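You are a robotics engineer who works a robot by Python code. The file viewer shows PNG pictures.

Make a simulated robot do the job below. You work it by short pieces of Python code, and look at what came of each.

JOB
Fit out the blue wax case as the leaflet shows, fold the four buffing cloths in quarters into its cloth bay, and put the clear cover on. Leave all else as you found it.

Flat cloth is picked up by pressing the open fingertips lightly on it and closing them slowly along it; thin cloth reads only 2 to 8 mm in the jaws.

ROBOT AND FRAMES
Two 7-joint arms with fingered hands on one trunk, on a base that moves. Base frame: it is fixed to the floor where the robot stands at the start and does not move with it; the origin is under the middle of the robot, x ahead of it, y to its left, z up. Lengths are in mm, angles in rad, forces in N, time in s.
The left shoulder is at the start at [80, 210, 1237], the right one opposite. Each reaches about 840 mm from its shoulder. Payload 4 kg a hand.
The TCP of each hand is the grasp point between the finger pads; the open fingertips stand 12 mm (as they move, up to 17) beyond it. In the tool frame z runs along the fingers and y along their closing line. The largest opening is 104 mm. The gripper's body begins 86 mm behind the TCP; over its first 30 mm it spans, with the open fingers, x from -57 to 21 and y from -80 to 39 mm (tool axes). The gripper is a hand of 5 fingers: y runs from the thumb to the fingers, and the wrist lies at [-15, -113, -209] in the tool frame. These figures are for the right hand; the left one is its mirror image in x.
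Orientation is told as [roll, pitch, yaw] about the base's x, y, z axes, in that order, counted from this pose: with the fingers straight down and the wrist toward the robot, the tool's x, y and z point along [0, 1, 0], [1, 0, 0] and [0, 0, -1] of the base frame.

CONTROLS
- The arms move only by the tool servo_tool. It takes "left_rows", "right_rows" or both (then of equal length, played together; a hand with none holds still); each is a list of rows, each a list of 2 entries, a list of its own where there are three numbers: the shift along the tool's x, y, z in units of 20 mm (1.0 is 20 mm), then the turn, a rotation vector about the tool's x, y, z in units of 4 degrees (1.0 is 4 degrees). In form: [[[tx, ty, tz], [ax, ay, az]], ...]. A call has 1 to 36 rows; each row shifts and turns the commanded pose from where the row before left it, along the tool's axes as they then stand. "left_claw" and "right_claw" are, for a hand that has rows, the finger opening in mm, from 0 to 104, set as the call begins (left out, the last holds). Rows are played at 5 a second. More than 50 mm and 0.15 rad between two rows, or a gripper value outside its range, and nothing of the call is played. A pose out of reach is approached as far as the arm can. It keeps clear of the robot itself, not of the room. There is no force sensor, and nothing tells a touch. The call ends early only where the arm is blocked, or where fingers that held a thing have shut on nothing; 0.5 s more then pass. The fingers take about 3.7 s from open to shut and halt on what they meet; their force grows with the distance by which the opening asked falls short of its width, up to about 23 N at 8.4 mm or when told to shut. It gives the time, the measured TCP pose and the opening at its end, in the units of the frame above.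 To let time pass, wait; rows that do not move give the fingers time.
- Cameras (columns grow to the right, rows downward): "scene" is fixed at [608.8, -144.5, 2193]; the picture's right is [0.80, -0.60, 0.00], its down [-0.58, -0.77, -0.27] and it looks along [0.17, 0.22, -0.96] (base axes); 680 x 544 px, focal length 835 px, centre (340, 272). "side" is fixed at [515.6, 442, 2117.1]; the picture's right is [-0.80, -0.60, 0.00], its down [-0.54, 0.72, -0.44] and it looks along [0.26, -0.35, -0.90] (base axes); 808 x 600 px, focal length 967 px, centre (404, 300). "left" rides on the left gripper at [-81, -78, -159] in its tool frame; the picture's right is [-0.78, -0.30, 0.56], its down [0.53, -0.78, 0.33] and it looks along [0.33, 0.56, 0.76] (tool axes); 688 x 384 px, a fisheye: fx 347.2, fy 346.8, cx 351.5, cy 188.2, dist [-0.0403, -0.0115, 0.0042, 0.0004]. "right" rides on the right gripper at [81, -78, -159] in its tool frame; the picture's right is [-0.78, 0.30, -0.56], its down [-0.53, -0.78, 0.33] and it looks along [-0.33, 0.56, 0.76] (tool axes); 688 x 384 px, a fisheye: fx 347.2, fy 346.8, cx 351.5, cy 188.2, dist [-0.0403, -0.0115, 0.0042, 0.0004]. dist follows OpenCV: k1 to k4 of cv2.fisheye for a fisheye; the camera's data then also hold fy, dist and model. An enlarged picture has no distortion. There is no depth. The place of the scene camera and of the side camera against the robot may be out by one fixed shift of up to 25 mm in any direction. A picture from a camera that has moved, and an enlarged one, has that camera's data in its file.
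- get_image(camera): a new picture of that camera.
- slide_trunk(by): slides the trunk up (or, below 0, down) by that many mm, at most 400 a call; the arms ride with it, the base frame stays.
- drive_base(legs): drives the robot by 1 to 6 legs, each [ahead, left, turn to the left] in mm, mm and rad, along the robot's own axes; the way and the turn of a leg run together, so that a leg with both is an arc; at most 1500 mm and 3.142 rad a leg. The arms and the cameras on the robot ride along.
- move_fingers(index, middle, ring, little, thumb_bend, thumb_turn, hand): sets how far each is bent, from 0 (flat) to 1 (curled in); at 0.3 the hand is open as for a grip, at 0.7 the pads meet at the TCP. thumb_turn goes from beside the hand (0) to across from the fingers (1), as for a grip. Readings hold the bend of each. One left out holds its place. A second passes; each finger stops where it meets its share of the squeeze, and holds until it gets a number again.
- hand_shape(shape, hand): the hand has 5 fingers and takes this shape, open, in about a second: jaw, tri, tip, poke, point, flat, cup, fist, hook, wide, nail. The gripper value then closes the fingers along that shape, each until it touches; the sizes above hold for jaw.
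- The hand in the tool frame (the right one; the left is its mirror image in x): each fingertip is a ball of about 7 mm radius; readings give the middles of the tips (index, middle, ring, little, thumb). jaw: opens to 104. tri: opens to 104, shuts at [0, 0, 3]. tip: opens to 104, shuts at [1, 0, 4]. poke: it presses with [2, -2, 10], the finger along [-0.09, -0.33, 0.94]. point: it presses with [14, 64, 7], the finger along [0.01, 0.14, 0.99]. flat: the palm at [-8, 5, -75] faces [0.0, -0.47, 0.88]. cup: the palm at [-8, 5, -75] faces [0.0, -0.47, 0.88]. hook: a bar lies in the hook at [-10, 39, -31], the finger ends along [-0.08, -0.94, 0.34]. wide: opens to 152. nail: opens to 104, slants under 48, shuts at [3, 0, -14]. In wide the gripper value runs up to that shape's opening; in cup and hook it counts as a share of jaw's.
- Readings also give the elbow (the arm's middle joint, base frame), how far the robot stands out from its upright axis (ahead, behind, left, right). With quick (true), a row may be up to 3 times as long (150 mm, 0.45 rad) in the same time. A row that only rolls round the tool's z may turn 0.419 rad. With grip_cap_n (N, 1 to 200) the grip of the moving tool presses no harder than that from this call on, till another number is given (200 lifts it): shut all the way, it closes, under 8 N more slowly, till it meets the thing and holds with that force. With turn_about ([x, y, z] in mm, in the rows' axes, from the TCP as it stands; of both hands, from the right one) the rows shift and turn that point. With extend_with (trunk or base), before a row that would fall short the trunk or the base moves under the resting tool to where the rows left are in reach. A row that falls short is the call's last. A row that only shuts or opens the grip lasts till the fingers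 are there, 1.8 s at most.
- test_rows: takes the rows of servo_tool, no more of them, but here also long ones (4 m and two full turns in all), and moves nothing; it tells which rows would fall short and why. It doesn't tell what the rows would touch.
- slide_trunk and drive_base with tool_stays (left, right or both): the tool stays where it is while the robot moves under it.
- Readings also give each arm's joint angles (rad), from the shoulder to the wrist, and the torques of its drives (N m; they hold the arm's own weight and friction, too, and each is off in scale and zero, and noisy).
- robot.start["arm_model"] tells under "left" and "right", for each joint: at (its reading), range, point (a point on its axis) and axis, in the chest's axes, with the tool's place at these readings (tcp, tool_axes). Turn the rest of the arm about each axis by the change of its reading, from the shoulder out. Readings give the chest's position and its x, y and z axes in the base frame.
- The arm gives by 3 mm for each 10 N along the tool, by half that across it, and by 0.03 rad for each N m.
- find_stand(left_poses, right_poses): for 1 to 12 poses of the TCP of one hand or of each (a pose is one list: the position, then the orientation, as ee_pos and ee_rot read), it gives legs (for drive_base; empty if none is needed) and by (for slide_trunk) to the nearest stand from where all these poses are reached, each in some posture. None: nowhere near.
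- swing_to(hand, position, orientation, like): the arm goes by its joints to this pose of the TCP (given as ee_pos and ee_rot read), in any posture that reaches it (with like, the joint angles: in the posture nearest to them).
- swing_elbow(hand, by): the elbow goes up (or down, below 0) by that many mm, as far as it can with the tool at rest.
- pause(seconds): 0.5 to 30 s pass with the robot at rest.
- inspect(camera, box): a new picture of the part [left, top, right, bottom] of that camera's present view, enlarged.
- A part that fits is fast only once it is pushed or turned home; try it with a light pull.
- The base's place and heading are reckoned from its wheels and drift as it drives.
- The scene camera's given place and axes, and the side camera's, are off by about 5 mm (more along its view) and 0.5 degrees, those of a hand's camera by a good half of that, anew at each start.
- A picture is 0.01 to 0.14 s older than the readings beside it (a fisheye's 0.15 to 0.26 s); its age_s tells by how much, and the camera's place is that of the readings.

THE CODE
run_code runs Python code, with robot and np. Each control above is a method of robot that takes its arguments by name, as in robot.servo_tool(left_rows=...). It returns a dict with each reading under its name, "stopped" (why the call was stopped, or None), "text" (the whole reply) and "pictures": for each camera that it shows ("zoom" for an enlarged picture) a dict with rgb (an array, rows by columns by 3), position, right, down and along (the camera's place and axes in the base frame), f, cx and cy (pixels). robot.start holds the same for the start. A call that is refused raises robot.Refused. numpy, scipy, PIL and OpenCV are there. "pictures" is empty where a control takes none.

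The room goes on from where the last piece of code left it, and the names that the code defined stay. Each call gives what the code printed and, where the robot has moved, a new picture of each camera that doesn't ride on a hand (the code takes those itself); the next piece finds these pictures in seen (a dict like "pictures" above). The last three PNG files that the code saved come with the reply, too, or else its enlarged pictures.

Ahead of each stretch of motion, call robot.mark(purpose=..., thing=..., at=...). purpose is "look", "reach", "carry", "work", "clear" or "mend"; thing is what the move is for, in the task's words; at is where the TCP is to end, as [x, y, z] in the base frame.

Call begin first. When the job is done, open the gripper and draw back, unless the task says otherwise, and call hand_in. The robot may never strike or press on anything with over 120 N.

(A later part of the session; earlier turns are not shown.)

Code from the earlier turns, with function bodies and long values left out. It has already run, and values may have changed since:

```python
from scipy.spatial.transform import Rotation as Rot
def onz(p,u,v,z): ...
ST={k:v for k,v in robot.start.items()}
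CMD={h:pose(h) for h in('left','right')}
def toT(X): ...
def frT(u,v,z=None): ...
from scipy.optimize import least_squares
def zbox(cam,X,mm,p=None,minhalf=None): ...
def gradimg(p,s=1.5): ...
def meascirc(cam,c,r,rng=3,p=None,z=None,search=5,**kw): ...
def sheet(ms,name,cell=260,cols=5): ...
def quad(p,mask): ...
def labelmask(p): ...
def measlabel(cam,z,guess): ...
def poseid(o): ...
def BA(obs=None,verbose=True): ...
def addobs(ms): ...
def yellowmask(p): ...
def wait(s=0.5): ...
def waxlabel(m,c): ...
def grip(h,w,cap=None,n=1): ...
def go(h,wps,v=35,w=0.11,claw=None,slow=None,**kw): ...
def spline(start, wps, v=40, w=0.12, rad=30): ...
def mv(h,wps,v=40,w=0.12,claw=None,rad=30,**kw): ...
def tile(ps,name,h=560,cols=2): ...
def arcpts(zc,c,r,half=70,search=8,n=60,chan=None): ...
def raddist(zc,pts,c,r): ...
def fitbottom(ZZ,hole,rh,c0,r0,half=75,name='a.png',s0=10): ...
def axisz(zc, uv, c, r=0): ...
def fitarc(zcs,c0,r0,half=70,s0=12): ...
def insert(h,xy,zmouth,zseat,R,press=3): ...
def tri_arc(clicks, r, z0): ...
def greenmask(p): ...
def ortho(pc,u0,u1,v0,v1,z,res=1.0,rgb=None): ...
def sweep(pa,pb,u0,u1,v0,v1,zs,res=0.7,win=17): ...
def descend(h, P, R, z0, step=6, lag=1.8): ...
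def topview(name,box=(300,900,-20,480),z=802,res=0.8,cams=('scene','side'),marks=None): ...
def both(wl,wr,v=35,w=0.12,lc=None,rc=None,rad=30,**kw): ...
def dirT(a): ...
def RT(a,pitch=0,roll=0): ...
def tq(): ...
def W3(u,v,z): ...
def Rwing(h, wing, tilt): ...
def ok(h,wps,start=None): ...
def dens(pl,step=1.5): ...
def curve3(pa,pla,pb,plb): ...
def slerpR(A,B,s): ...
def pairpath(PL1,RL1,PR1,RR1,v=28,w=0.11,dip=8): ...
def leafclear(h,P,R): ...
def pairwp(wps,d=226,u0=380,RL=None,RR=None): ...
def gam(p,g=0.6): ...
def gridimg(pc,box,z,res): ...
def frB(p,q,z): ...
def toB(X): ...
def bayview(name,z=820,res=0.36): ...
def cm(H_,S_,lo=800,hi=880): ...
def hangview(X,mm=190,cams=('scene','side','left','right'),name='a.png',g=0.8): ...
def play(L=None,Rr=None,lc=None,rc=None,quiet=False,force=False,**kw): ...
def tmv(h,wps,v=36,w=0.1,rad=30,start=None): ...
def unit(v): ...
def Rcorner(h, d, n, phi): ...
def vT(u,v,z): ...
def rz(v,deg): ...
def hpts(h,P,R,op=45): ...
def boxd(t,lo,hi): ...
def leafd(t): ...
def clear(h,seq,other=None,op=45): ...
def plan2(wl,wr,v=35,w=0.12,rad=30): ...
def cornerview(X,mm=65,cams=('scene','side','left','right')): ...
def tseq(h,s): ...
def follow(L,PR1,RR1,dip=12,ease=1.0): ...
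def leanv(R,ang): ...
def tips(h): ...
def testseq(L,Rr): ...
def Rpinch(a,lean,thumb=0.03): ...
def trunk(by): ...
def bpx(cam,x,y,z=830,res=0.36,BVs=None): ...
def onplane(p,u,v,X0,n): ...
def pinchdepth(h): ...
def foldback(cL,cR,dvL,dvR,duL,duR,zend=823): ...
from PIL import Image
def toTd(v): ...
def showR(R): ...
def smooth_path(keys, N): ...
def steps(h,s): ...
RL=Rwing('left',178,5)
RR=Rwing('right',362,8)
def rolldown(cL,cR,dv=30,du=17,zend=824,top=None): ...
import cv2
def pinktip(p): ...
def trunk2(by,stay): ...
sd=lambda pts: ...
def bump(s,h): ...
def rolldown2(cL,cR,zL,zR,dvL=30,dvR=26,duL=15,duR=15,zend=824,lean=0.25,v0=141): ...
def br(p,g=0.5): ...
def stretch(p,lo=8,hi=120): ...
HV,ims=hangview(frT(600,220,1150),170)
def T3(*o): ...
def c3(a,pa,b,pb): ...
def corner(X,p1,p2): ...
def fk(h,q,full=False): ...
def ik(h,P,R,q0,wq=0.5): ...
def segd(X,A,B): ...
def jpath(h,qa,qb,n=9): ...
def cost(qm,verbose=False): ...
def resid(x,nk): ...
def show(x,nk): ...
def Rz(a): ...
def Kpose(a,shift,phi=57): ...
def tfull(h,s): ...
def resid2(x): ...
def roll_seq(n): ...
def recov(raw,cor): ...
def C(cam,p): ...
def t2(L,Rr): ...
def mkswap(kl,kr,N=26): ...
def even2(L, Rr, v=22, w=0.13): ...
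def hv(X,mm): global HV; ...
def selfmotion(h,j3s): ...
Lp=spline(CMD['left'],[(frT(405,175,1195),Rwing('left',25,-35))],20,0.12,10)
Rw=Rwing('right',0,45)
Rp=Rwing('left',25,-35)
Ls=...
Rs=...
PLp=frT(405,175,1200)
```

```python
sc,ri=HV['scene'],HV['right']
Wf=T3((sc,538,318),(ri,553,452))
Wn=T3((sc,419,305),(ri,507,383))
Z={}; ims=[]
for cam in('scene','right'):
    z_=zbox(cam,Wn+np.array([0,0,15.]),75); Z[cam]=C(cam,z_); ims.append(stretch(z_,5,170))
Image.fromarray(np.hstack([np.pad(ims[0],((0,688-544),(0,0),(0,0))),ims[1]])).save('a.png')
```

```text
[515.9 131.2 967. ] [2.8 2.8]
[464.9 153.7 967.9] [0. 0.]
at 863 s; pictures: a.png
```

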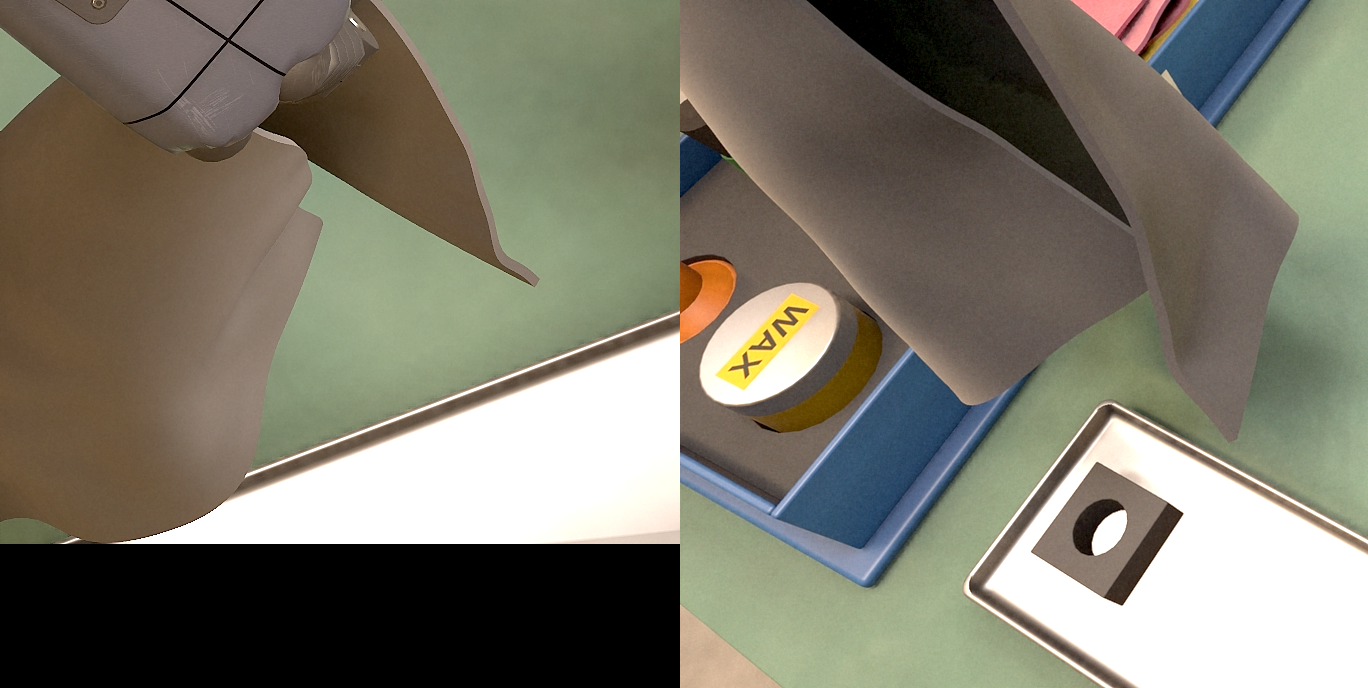

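```python
PLp,Rp=frT(420,235,1200),Rwing('left',110,-75)
PS,RS=frT(650,195,1015),Rwing('right',5,65)
qR=np.array(ST['right_joint angles'])
for q0 in ([0.9,0.76,-0.6,1.7,1.22,-1.6,0.31],[1.23,1.11,-1.2,1.7,1.6,-1.17,0.38],[0.9,1.1,-1.3,1.3,1.6,-1.17,0.38]):
    q,e=ik('right',PS,RS,q0); S=jpath('right',qR,q,13); Ps=np.array([p for p,_ in S])
    print(q.round(2),round(e,1),'elbow',toT(fk('right',q,True)[2][3]).round(),'dev',round(max(segd(p,Ps[0],Ps[-1]) for p in Ps)),'sink',round(min(Ps[0,2],Ps[-1,2])-Ps[:,2].min()),[toT(p).round().tolist() for p in Ps[::3]],clear('right',S,[CMD['left']]))
q=np.array(ST['left_joint angles'])
for P_,R_ in spline(CMD['left'],[(PLp,Rp)],20,0.2,10):
    q,e=ik('left',P_,R_,q,wq=3); print(q.round(2),round(e,1))
print(tmv('left',[(PLp,Rp)]),tmv('right',[(PS,RS)]))
```

```text
[ 0.95  0.62 -0.45  1.37  1.47 -1.55  0.12] 0.0 elbow [ 743. -151.  966.] dev 305 sink 0 [[598.0, 178.0, 1052.0], [828.0, 238.0, 1155.0], [861.0, 259.0, 1224.0], [773.0, 265.0, 1134.0], [650.0, 195.0, 1015.0]] {}
[ 1.28  0.85 -1.09  1.37  1.86 -1.23  0.09] 0.0 elbow [ 823. -190. 1014.] dev 418 sink 0 [[598.0, 178.0, 1052.0], [881.0, 233.0, 1245.0], [860.0, 257.0, 1359.0], [748.0, 283.0, 1196.0], [650.0, 195.0, 1015.0]] {'shelf': 94}
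[ 1.28  0.84 -1.08  1.37  1.85 -1.24  0.09] 0.0 elbow [ 821. -189. 1013.] dev 416 sink 0 [[598.0, 178.0, 1052.0], [880.0, 233.0, 1243.0], [861.0, 257.0, 1356.0], [749.0, 282.0, 1194.0], [650.0, 195.0, 1015.0]] {'shelf': 94}
[ 0.26  1.59 -0.91  1.04  2.04 -1.75 -1.88] 0.0
[ 0.34  1.54 -0.9   1.22  1.95 -1.58 -1.76] 0.0
[ 0.4   1.51 -0.91  1.39  1.83 -1.42 -1.63] 0.0
[ 0.45  1.48 -0.94  1.54  1.68 -1.27 -1.46] 0.0
[ 0.47  1.47 -0.98  1.66  1.48 -1.16 -1.26] 0.0
[ 0.46  1.45 -1.03  1.77  1.21 -1.1  -1.02] 0.0
[ 0.42  1.42 -1.07  1.84  0.9  -1.12 -0.77] 0.0
[ 0.34  1.39 -1.12  1.88  0.6  -1.2  -0.56] 0.0
[ 0.24  1.37 -1.18  1.87  0.32 -1.31 -0.38] 0.0
[ 0.2   1.36 -1.21  1.85  0.21 -1.36 -0.31] 0.0
ok ok
at 864 s; pictures: scene, side
```

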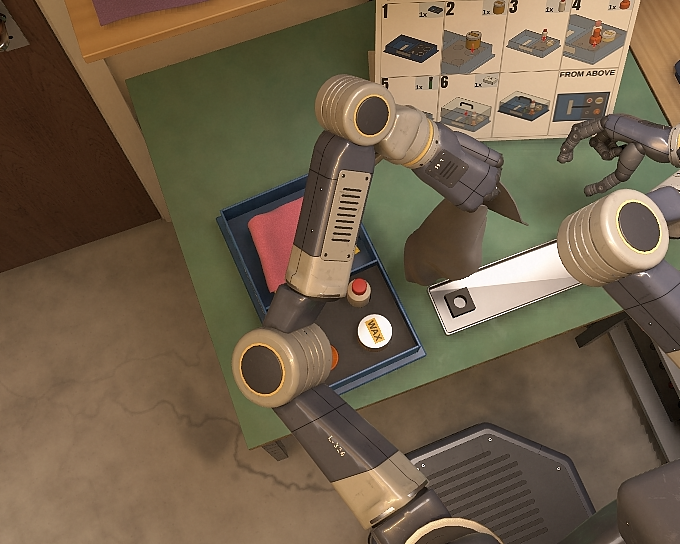

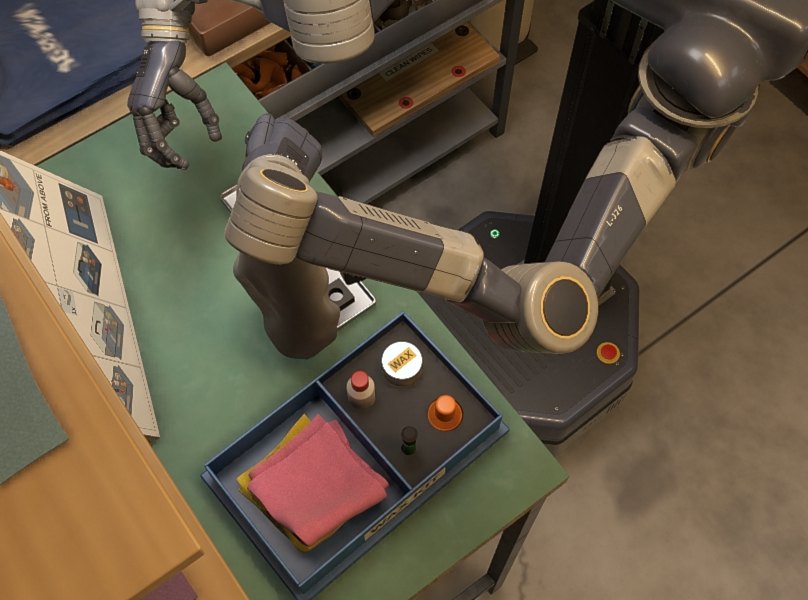

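```python
L,Rr=plan2([(PLp,Rp)],[(PS,RS)],v=20,w=0.11,rad=10)
Rw=Rwing('right',5,68); Pw=frT(510,187,965)
Ls=L[1::2]+[L[-1]]*2+[(PLp*(1-s)+s*frT(366,156,1098),slerpR(Rp,RL,s)) for s in(.2,.4,.6,.8,1)]+[(frT(366,220,1051),RL),(frT(366,320,936),RL),(frT(366,200,824),leanv(RL,0.2))]
Rs=Rr[1::2]+[Rr[-1],(Pw,Rw)]+[(Pw*(1-s)+s*frT(606,156,1098),slerpR(Rw,RR,s)) for s in(.2,.4,.6,.8,1)]+[(frT(606,220,1051),RR),(frT(606,320,936),RR),(frT(606,200,824),leanv(RR,0.2))]
print(len(Ls),t2(Ls,Rs))
```

```text
16 rows True L {} R {}
18 ['every row is in reach']
at 864 s; pictures: scene, side
```

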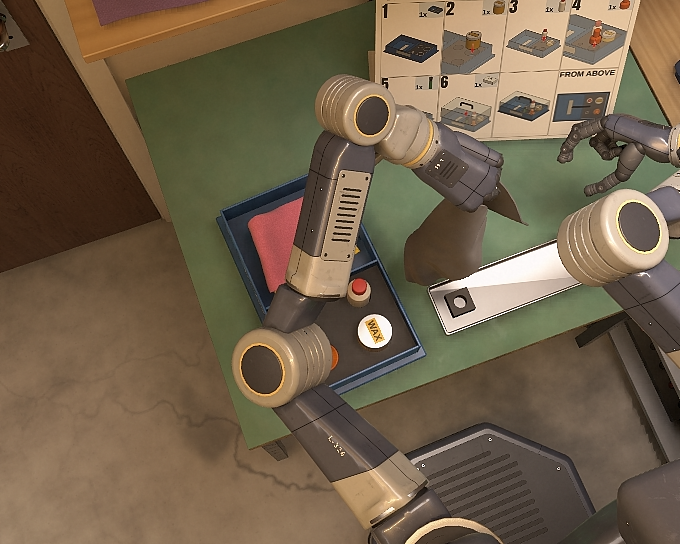

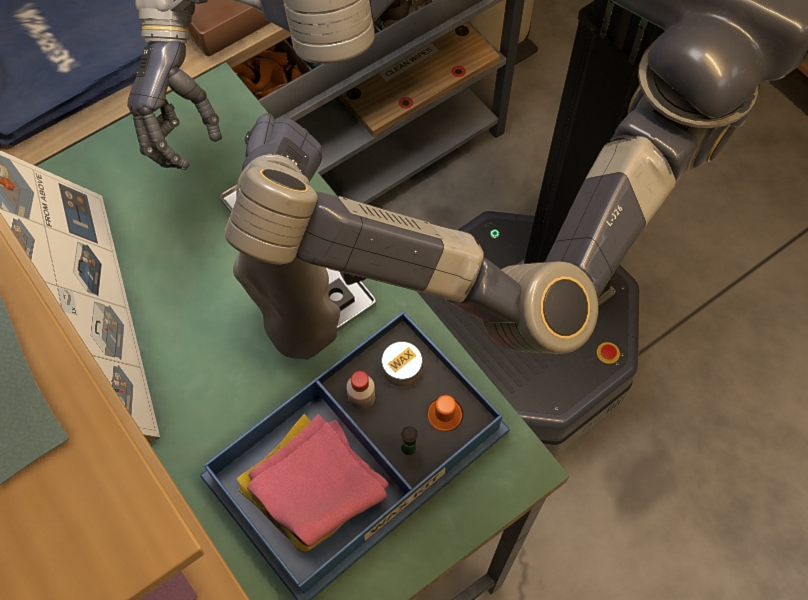

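```python
robot.mark(purpose='reach',thing='second corner of the grey buffing cloth',at=[float(x) for x in PS])
play(L,Rr,rc=40)
wait(3)
print(ST['left_joint angles'],ST['right_joint angles'],toT(ST['right_elbow']))
hv(frT(470,215,990),130)
```

```text
t 867.8 stopped: None
  left [1002.2  123.  1199.5] [1.306, 0.0, 0.058] grip 0.0
  right [1209.2   20.1 1014.9] [1.138, 0.003, 1.372] grip 40.5
[0.236, 1.464, -1.302, 1.859, 0.267, -1.337, -0.195] [0.066, 1.644, 2.161, 1.379, -0.934, -1.932, -1.101] [ 603.1    56.72 1254.  ]
at 871 s; pictures: scene, side, a.png, b.png
```

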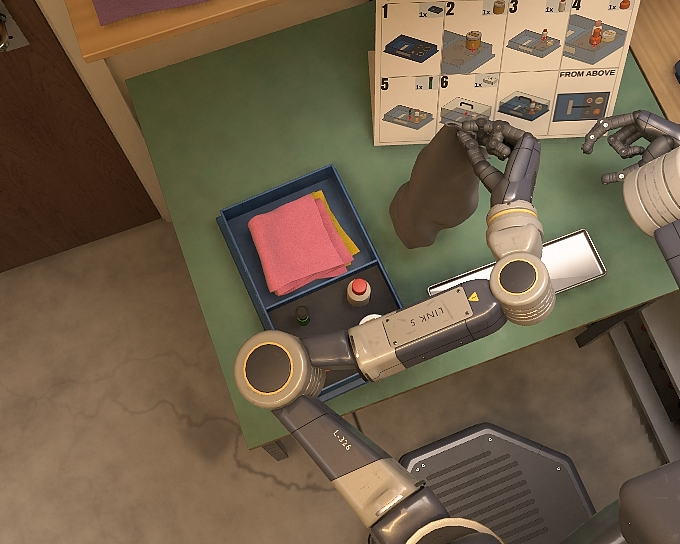

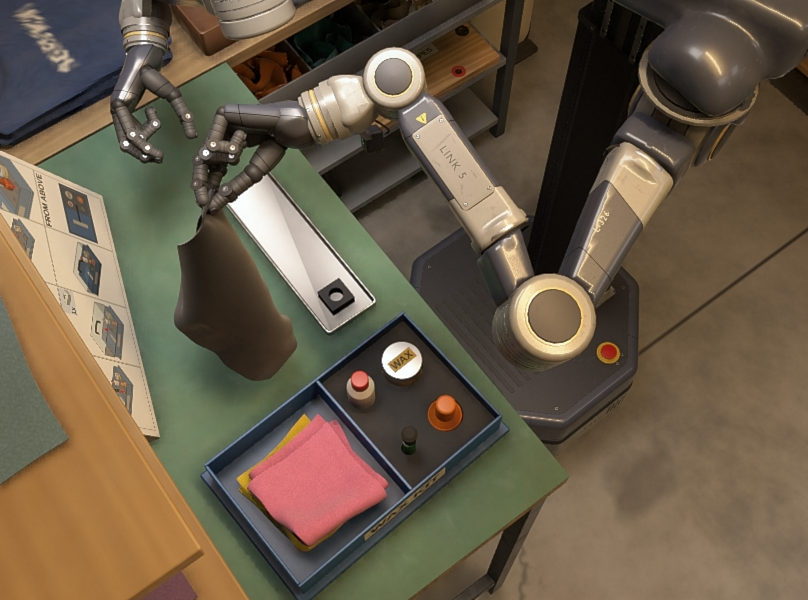

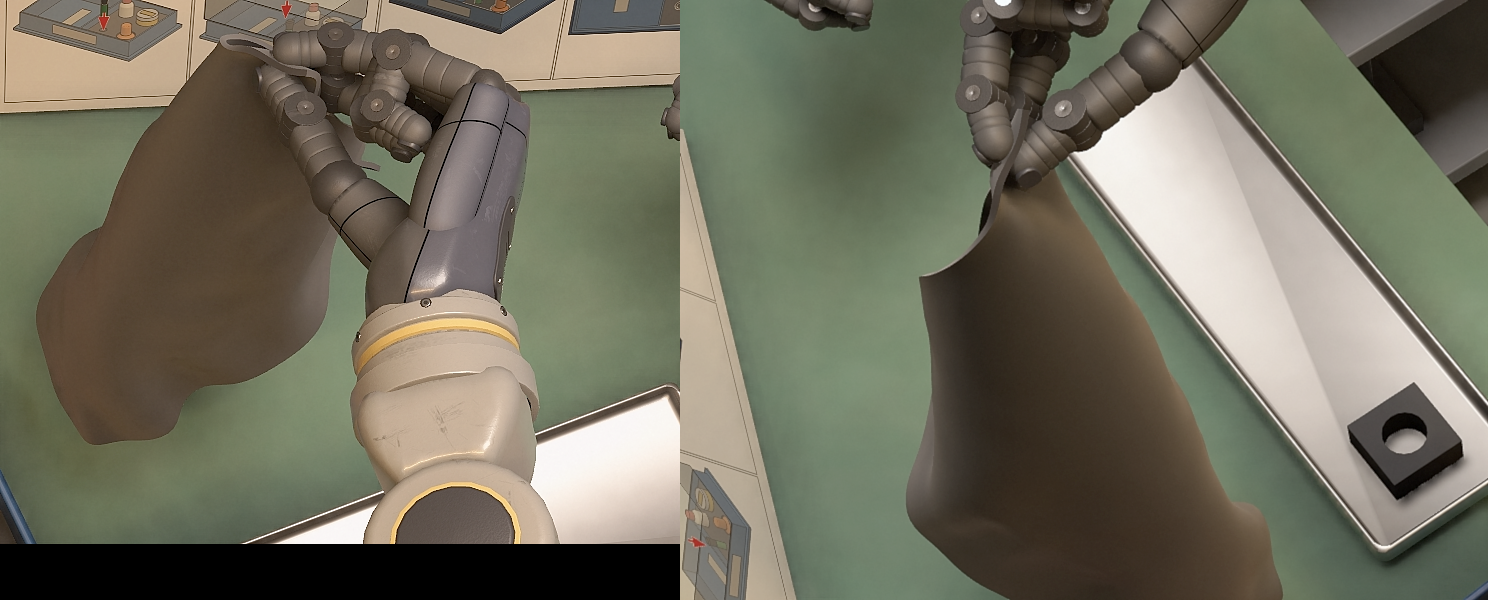

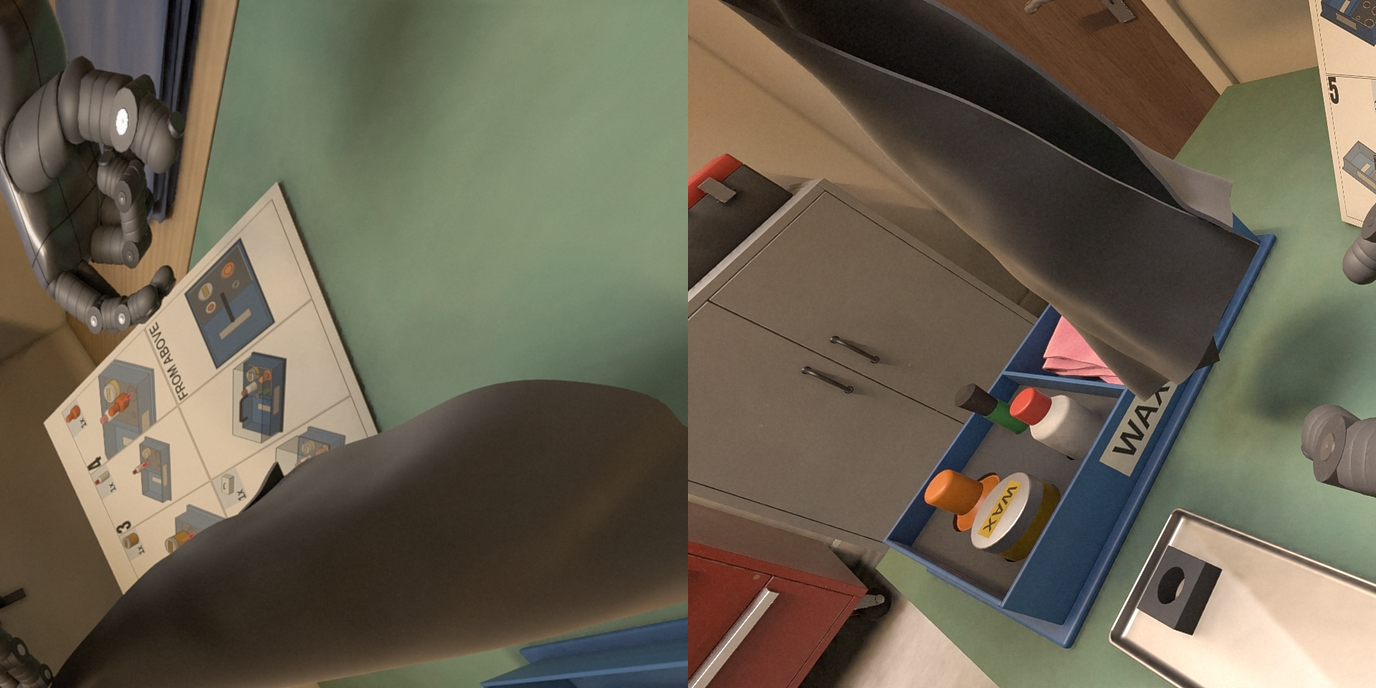

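```python
sc,si,le,ri=[HV[k] for k in('scene','side','left','right')]
T3((sc,379,167),(ri,569,243)); T3((si,240,277),(ri,569,243)); T3((si,240,277),(ri,544,225)); T3((le,277,462),(ri,569,243));T3((le,277,462),(ri,544,225));T3((sc,379,167),(ri,544,225))
Z=cornerview(frT(470,270,975),70)
```

```text
[514.6 266.2 973.2] [2.2 2.2]
[526.5 263.5 982. ] [1.5 1.5]
[518.4 265.  995.1] [1.5 1.5]
[514.2 270.1 975.3] [2.4 2.4]
[509.5 265.9 986.6] [3.7 3.7]
[510.1 263.2 988.9] [4.5 4.5]
at 872 s; pictures: a.png, b.png
```

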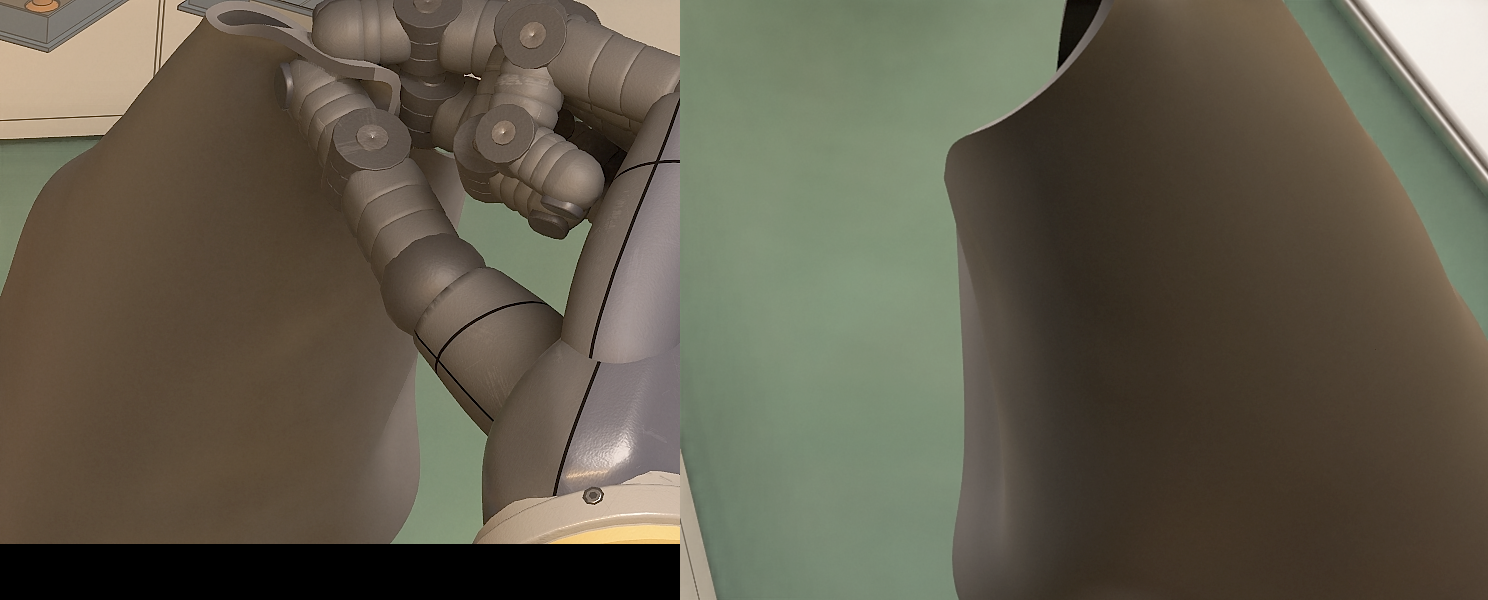

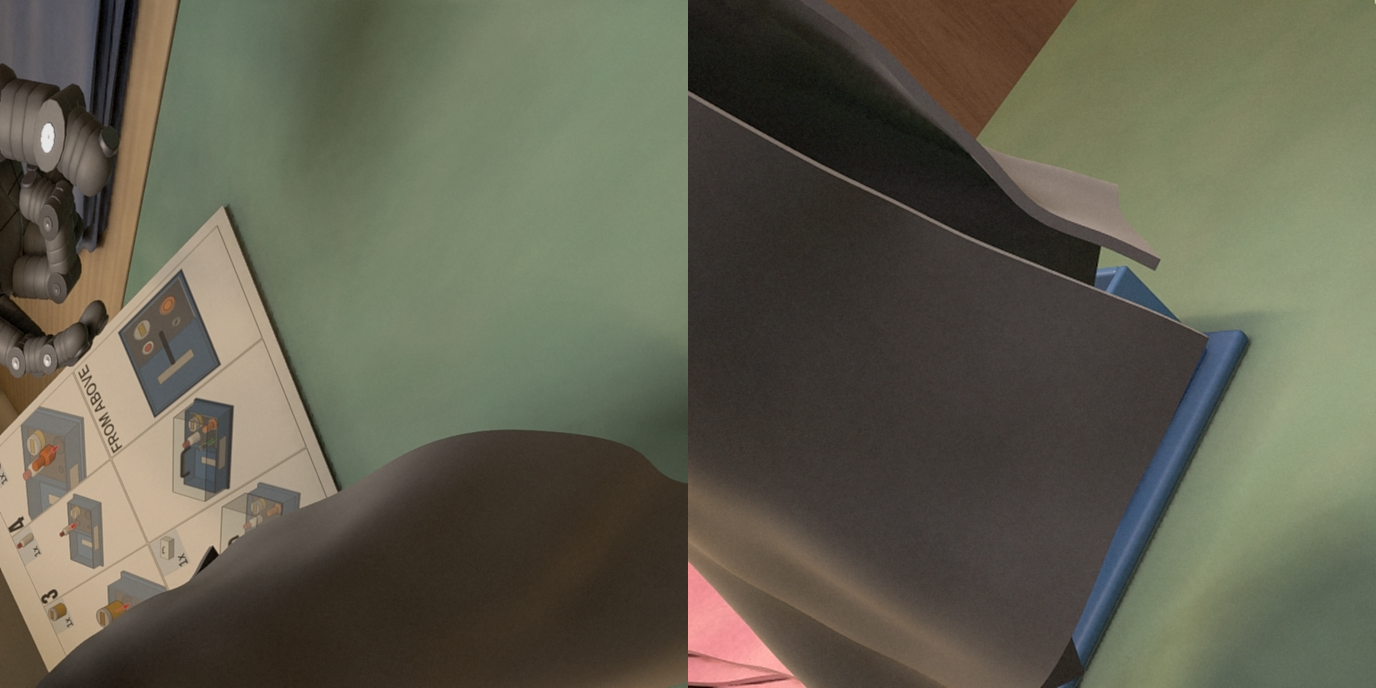

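```python
wait(8)
Z=cornerview(frT(505,262,990),75)
```

```text
at 880 s; pictures: scene, side, a.png, b.png
```

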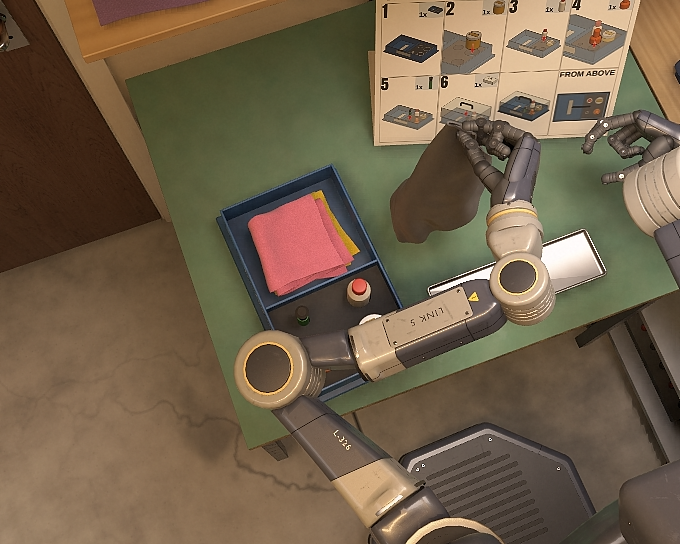

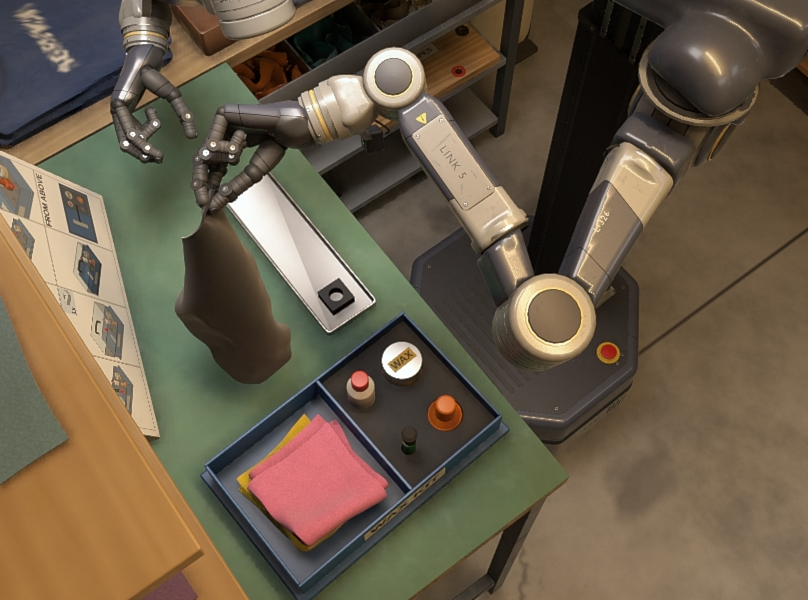

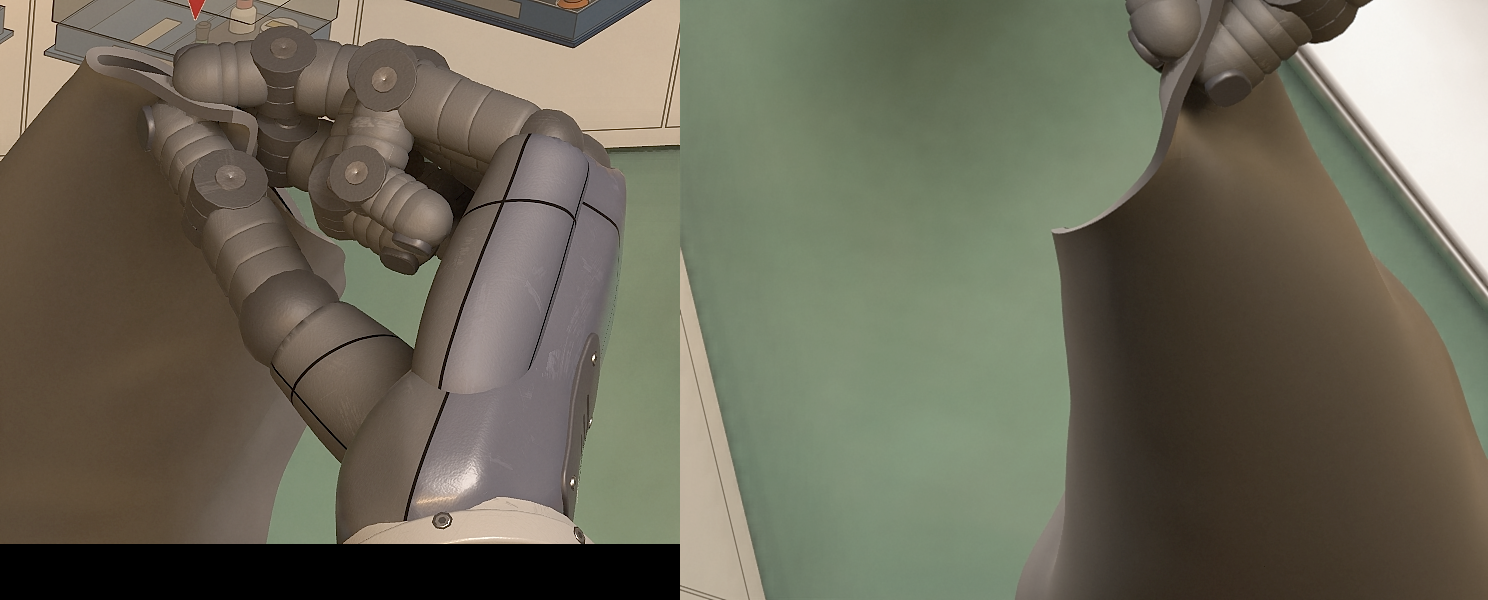

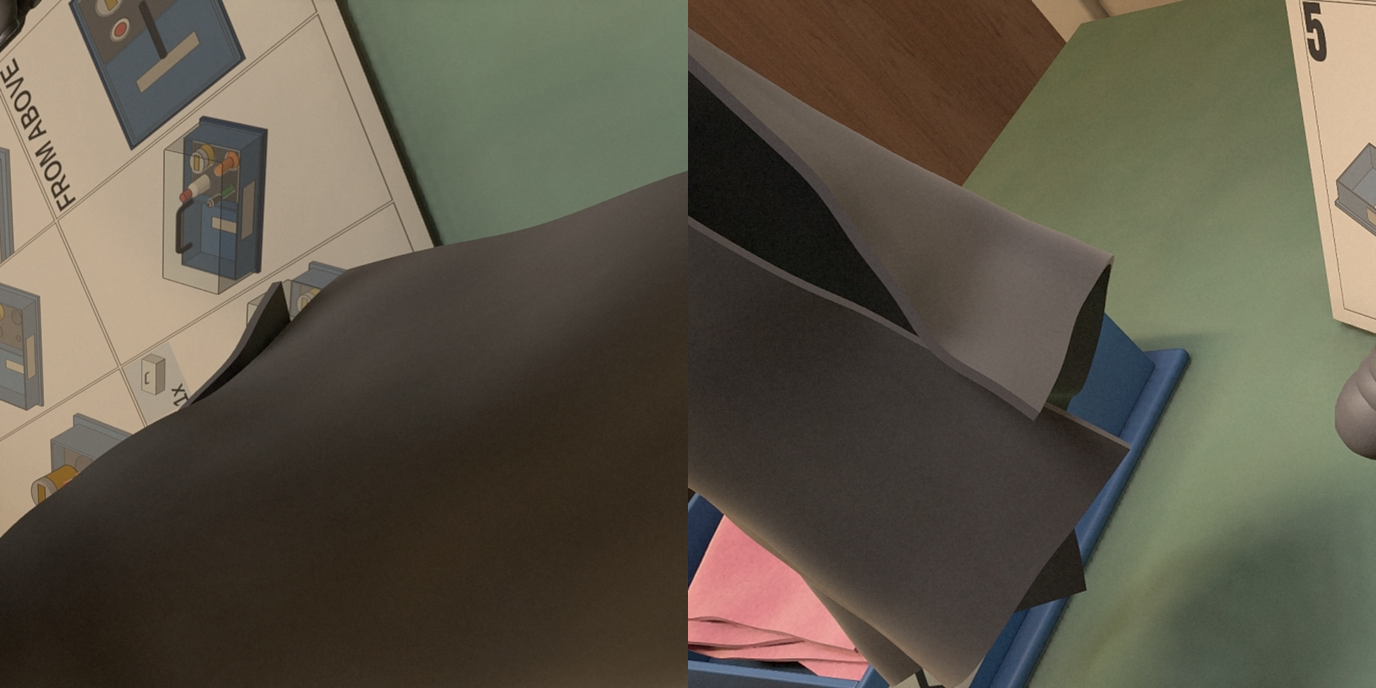

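```python
def Rhold(h,wing,tilt,pitch):
    R=Rwing(h,wing,tilt); ax=unit(np.cross([0,0,-1.],R[:,1])); return Rot.from_rotvec(ax*np.radians(pitch)).as_matrix()@R
PLp,Rp=frT(425,255,1165),Rhold('left',65,-72,27)
print(showR(Rp),tmv('left',[(PLp,Rp)]),clear('left',[(PLp,Rp)],[CMD['right']]))
robot.mark(purpose='work',thing='grey buffing cloth: open its wings toward the right hand',at=[float(x) for x in PLp])
mv('left',[(PLp,Rp)],v=6,w=0.065,rad=10)
wait(2.5)
hv(frT(470,215,960),130)
```

```text
[[-0.26, 0.46, 0.85], [0.81, -0.38, 0.45], [0.53, 0.8, -0.28]] ok {}
t 884.1 stopped: None
  left [1012.   141.2 1164.7] [1.257, -0.468, -0.721] grip 0.0
at 887 s; pictures: scene, side, a.png, b.png
```

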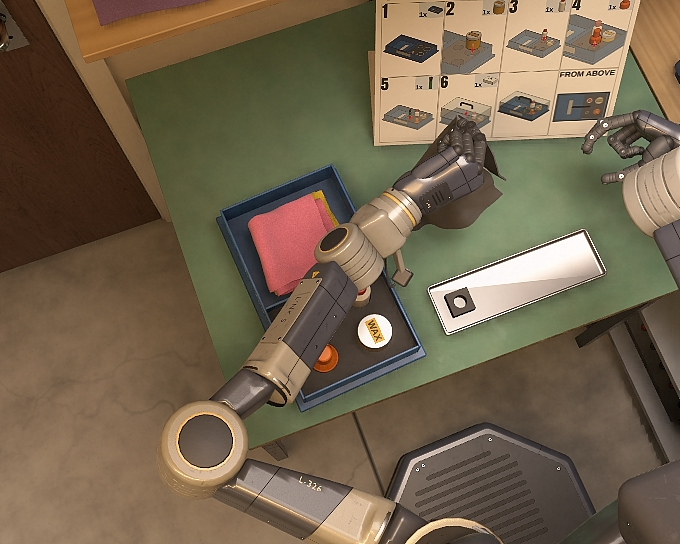

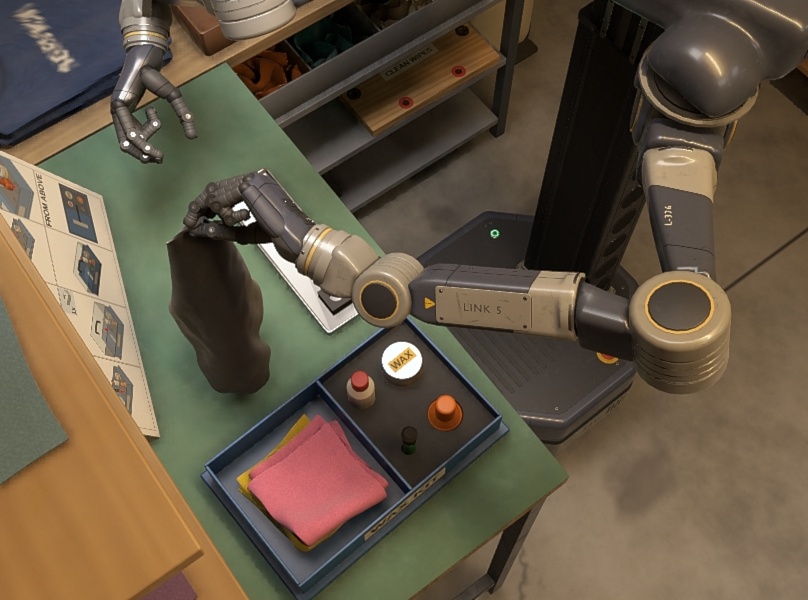

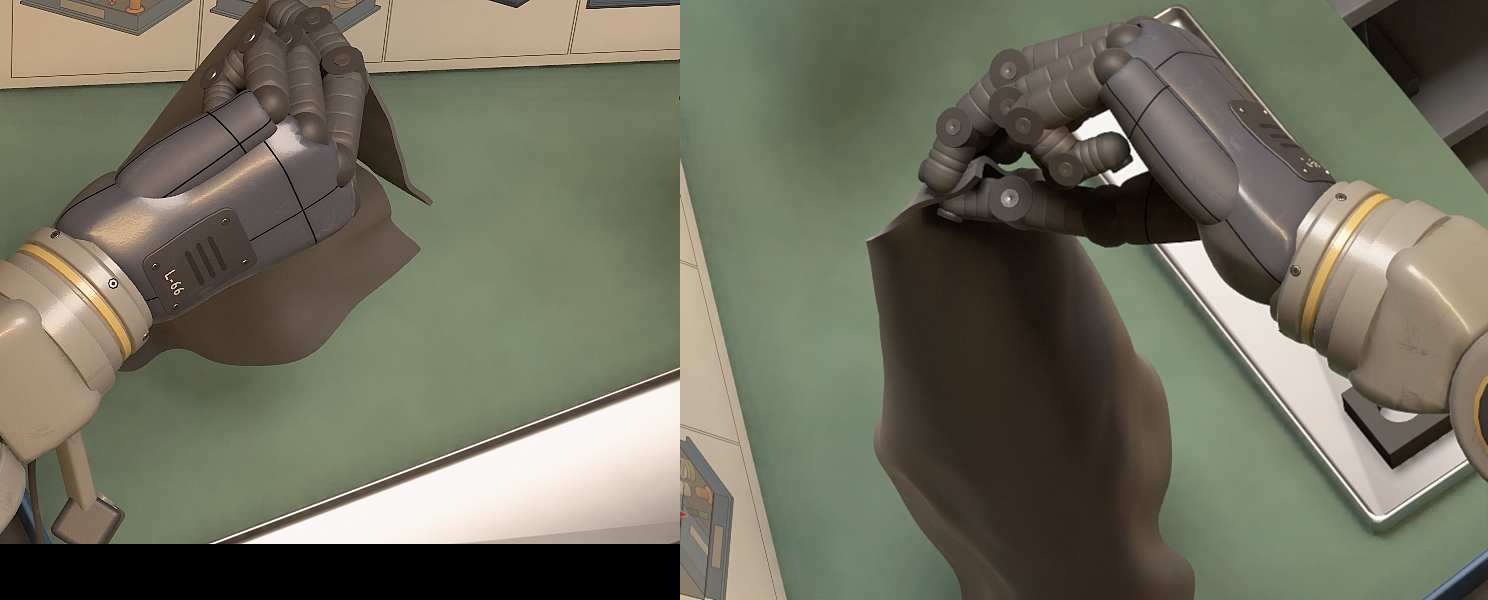

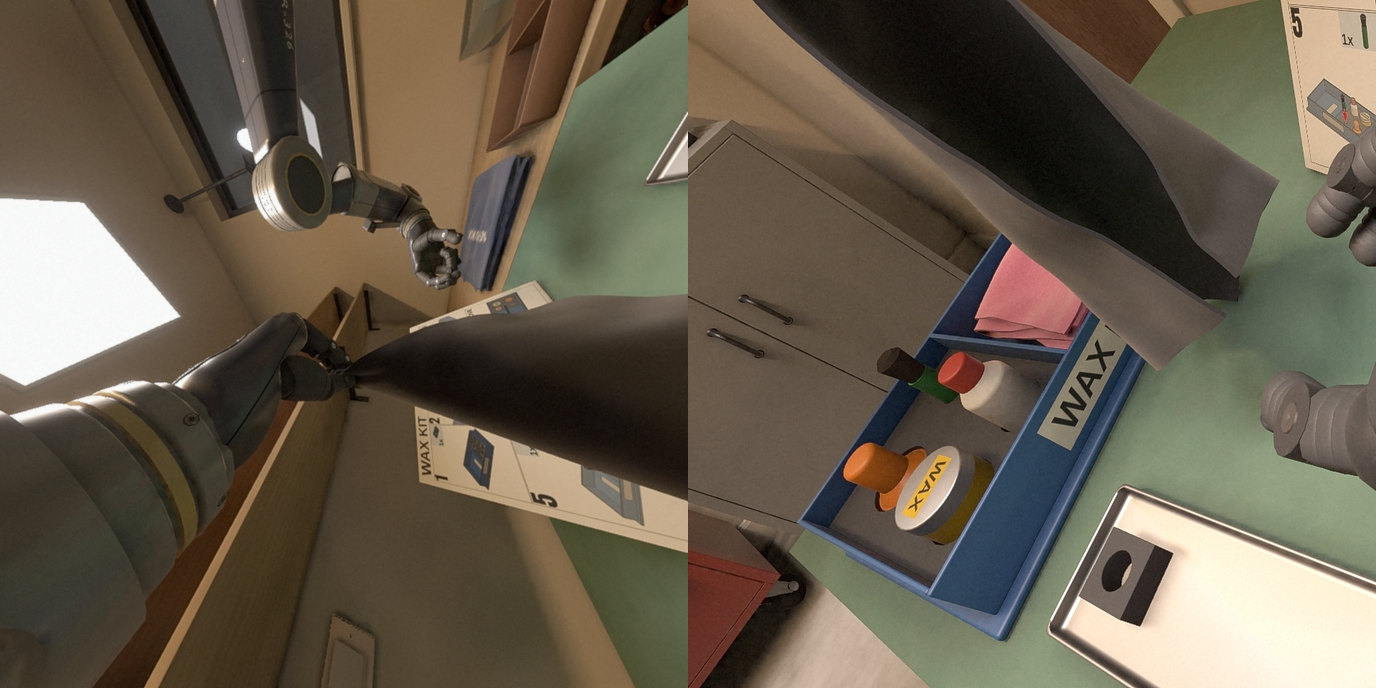

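```python
sc,ri=HV['scene'],HV['right']
Wn=T3((sc,421,248),(ri,538,316)); Wf=T3((sc,431,203),(ri,550,277))
print(toT(onz(ri,549,300,804)))
ims=[]; ims2=[]
for i in range(4):
    z_=zbox('scene',(Wn+Wf)/2,55); ims.append(cv2.resize(stretch(z_,5,170),(425,340)))
    z_=zbox('right',(Wn+Wf)/2+np.array([0,0,20.]),70); ims2.append(cv2.resize(stretch(z_,5,170),(425,425)))
    if i<3: wait(0.5)
Image.fromarray(np.vstack([np.hstack(ims),np.hstack(ims2)])).save('a.png')
```

```text
[519.1 223.3 932.7] [0.5 0.5]
[528.3 238.6 945.7] [0.1 0.1]
[378.2 293.7 804. ]
at 888 s; pictures: scene, side, a.png
```

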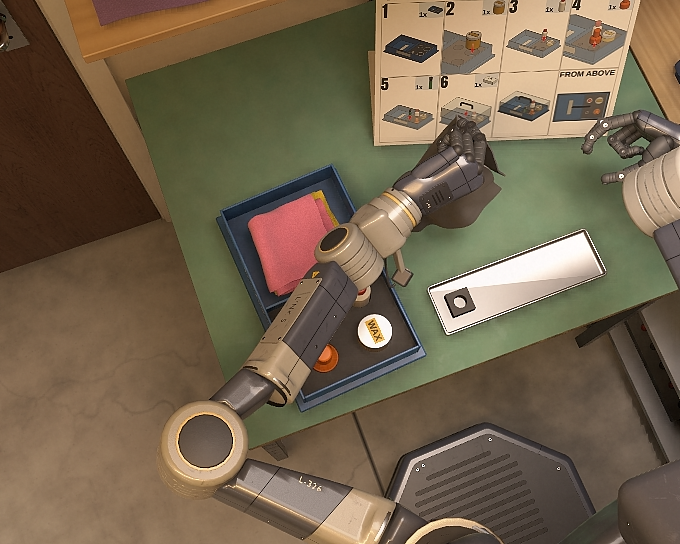

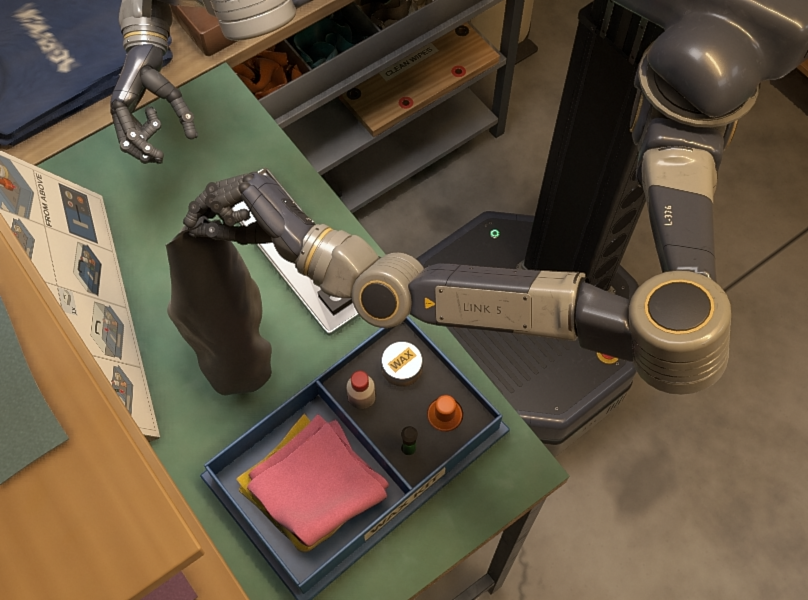

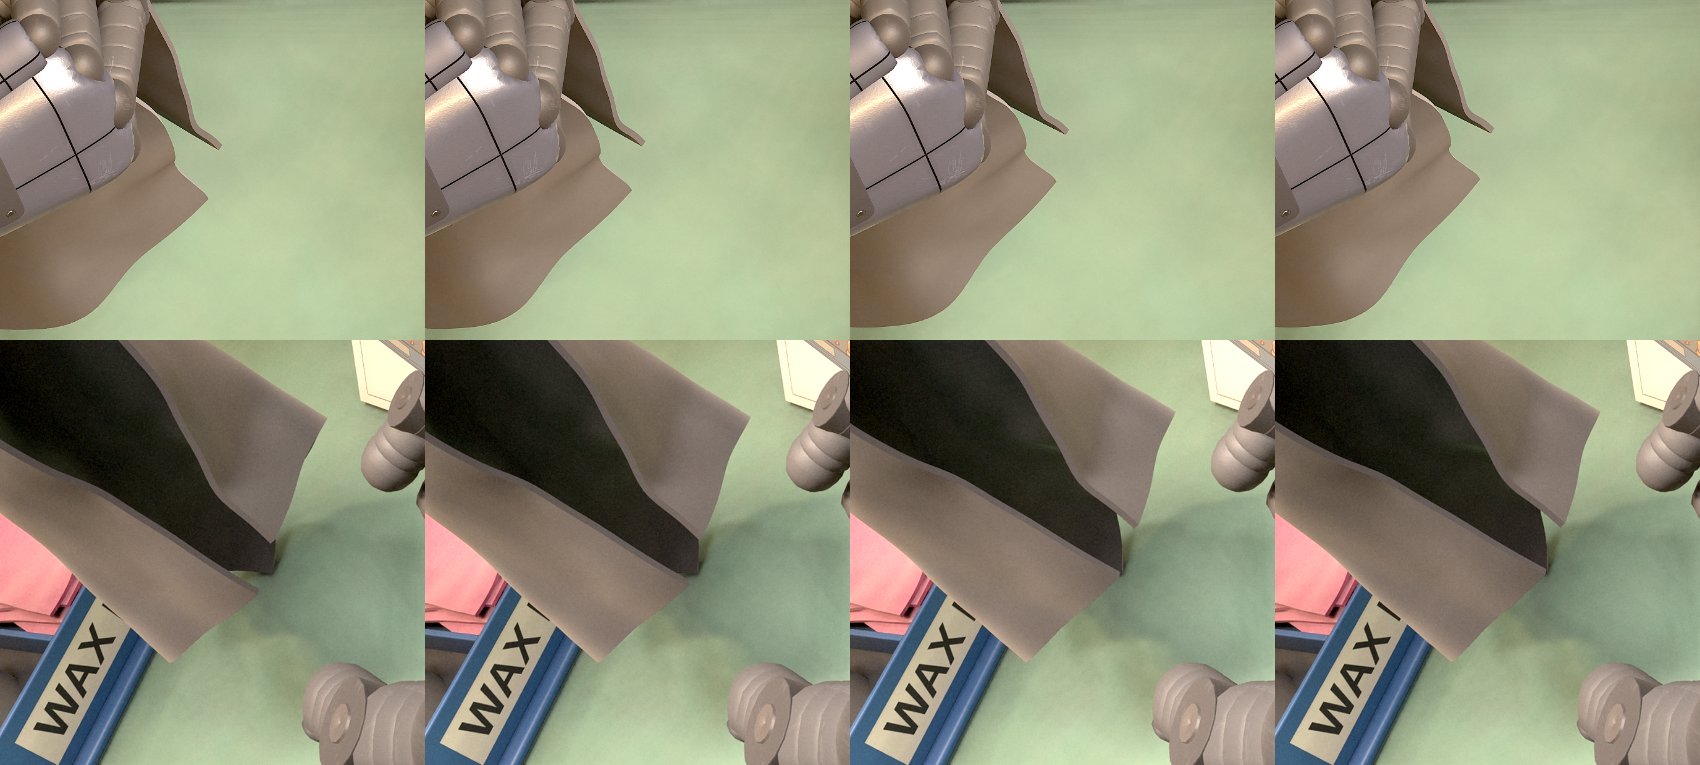

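```python
wait(2)
Z={}; ims=[]
for cam,X,mm in(('scene',(Wn+Wf)/2,55),('right',(Wn+Wf)/2+np.array([0,0,30.]),80)):
    z_=zbox(cam,X,mm); Z[cam]=C(cam,z_); ims.append(stretch(z_,5,170))
Image.fromarray(np.hstack([np.pad(ims[0],((0,688-544),(0,0),(0,0))),ims[1]])).save('a.png')
```

```text
at 890 s; pictures: scene, side, a.png
```

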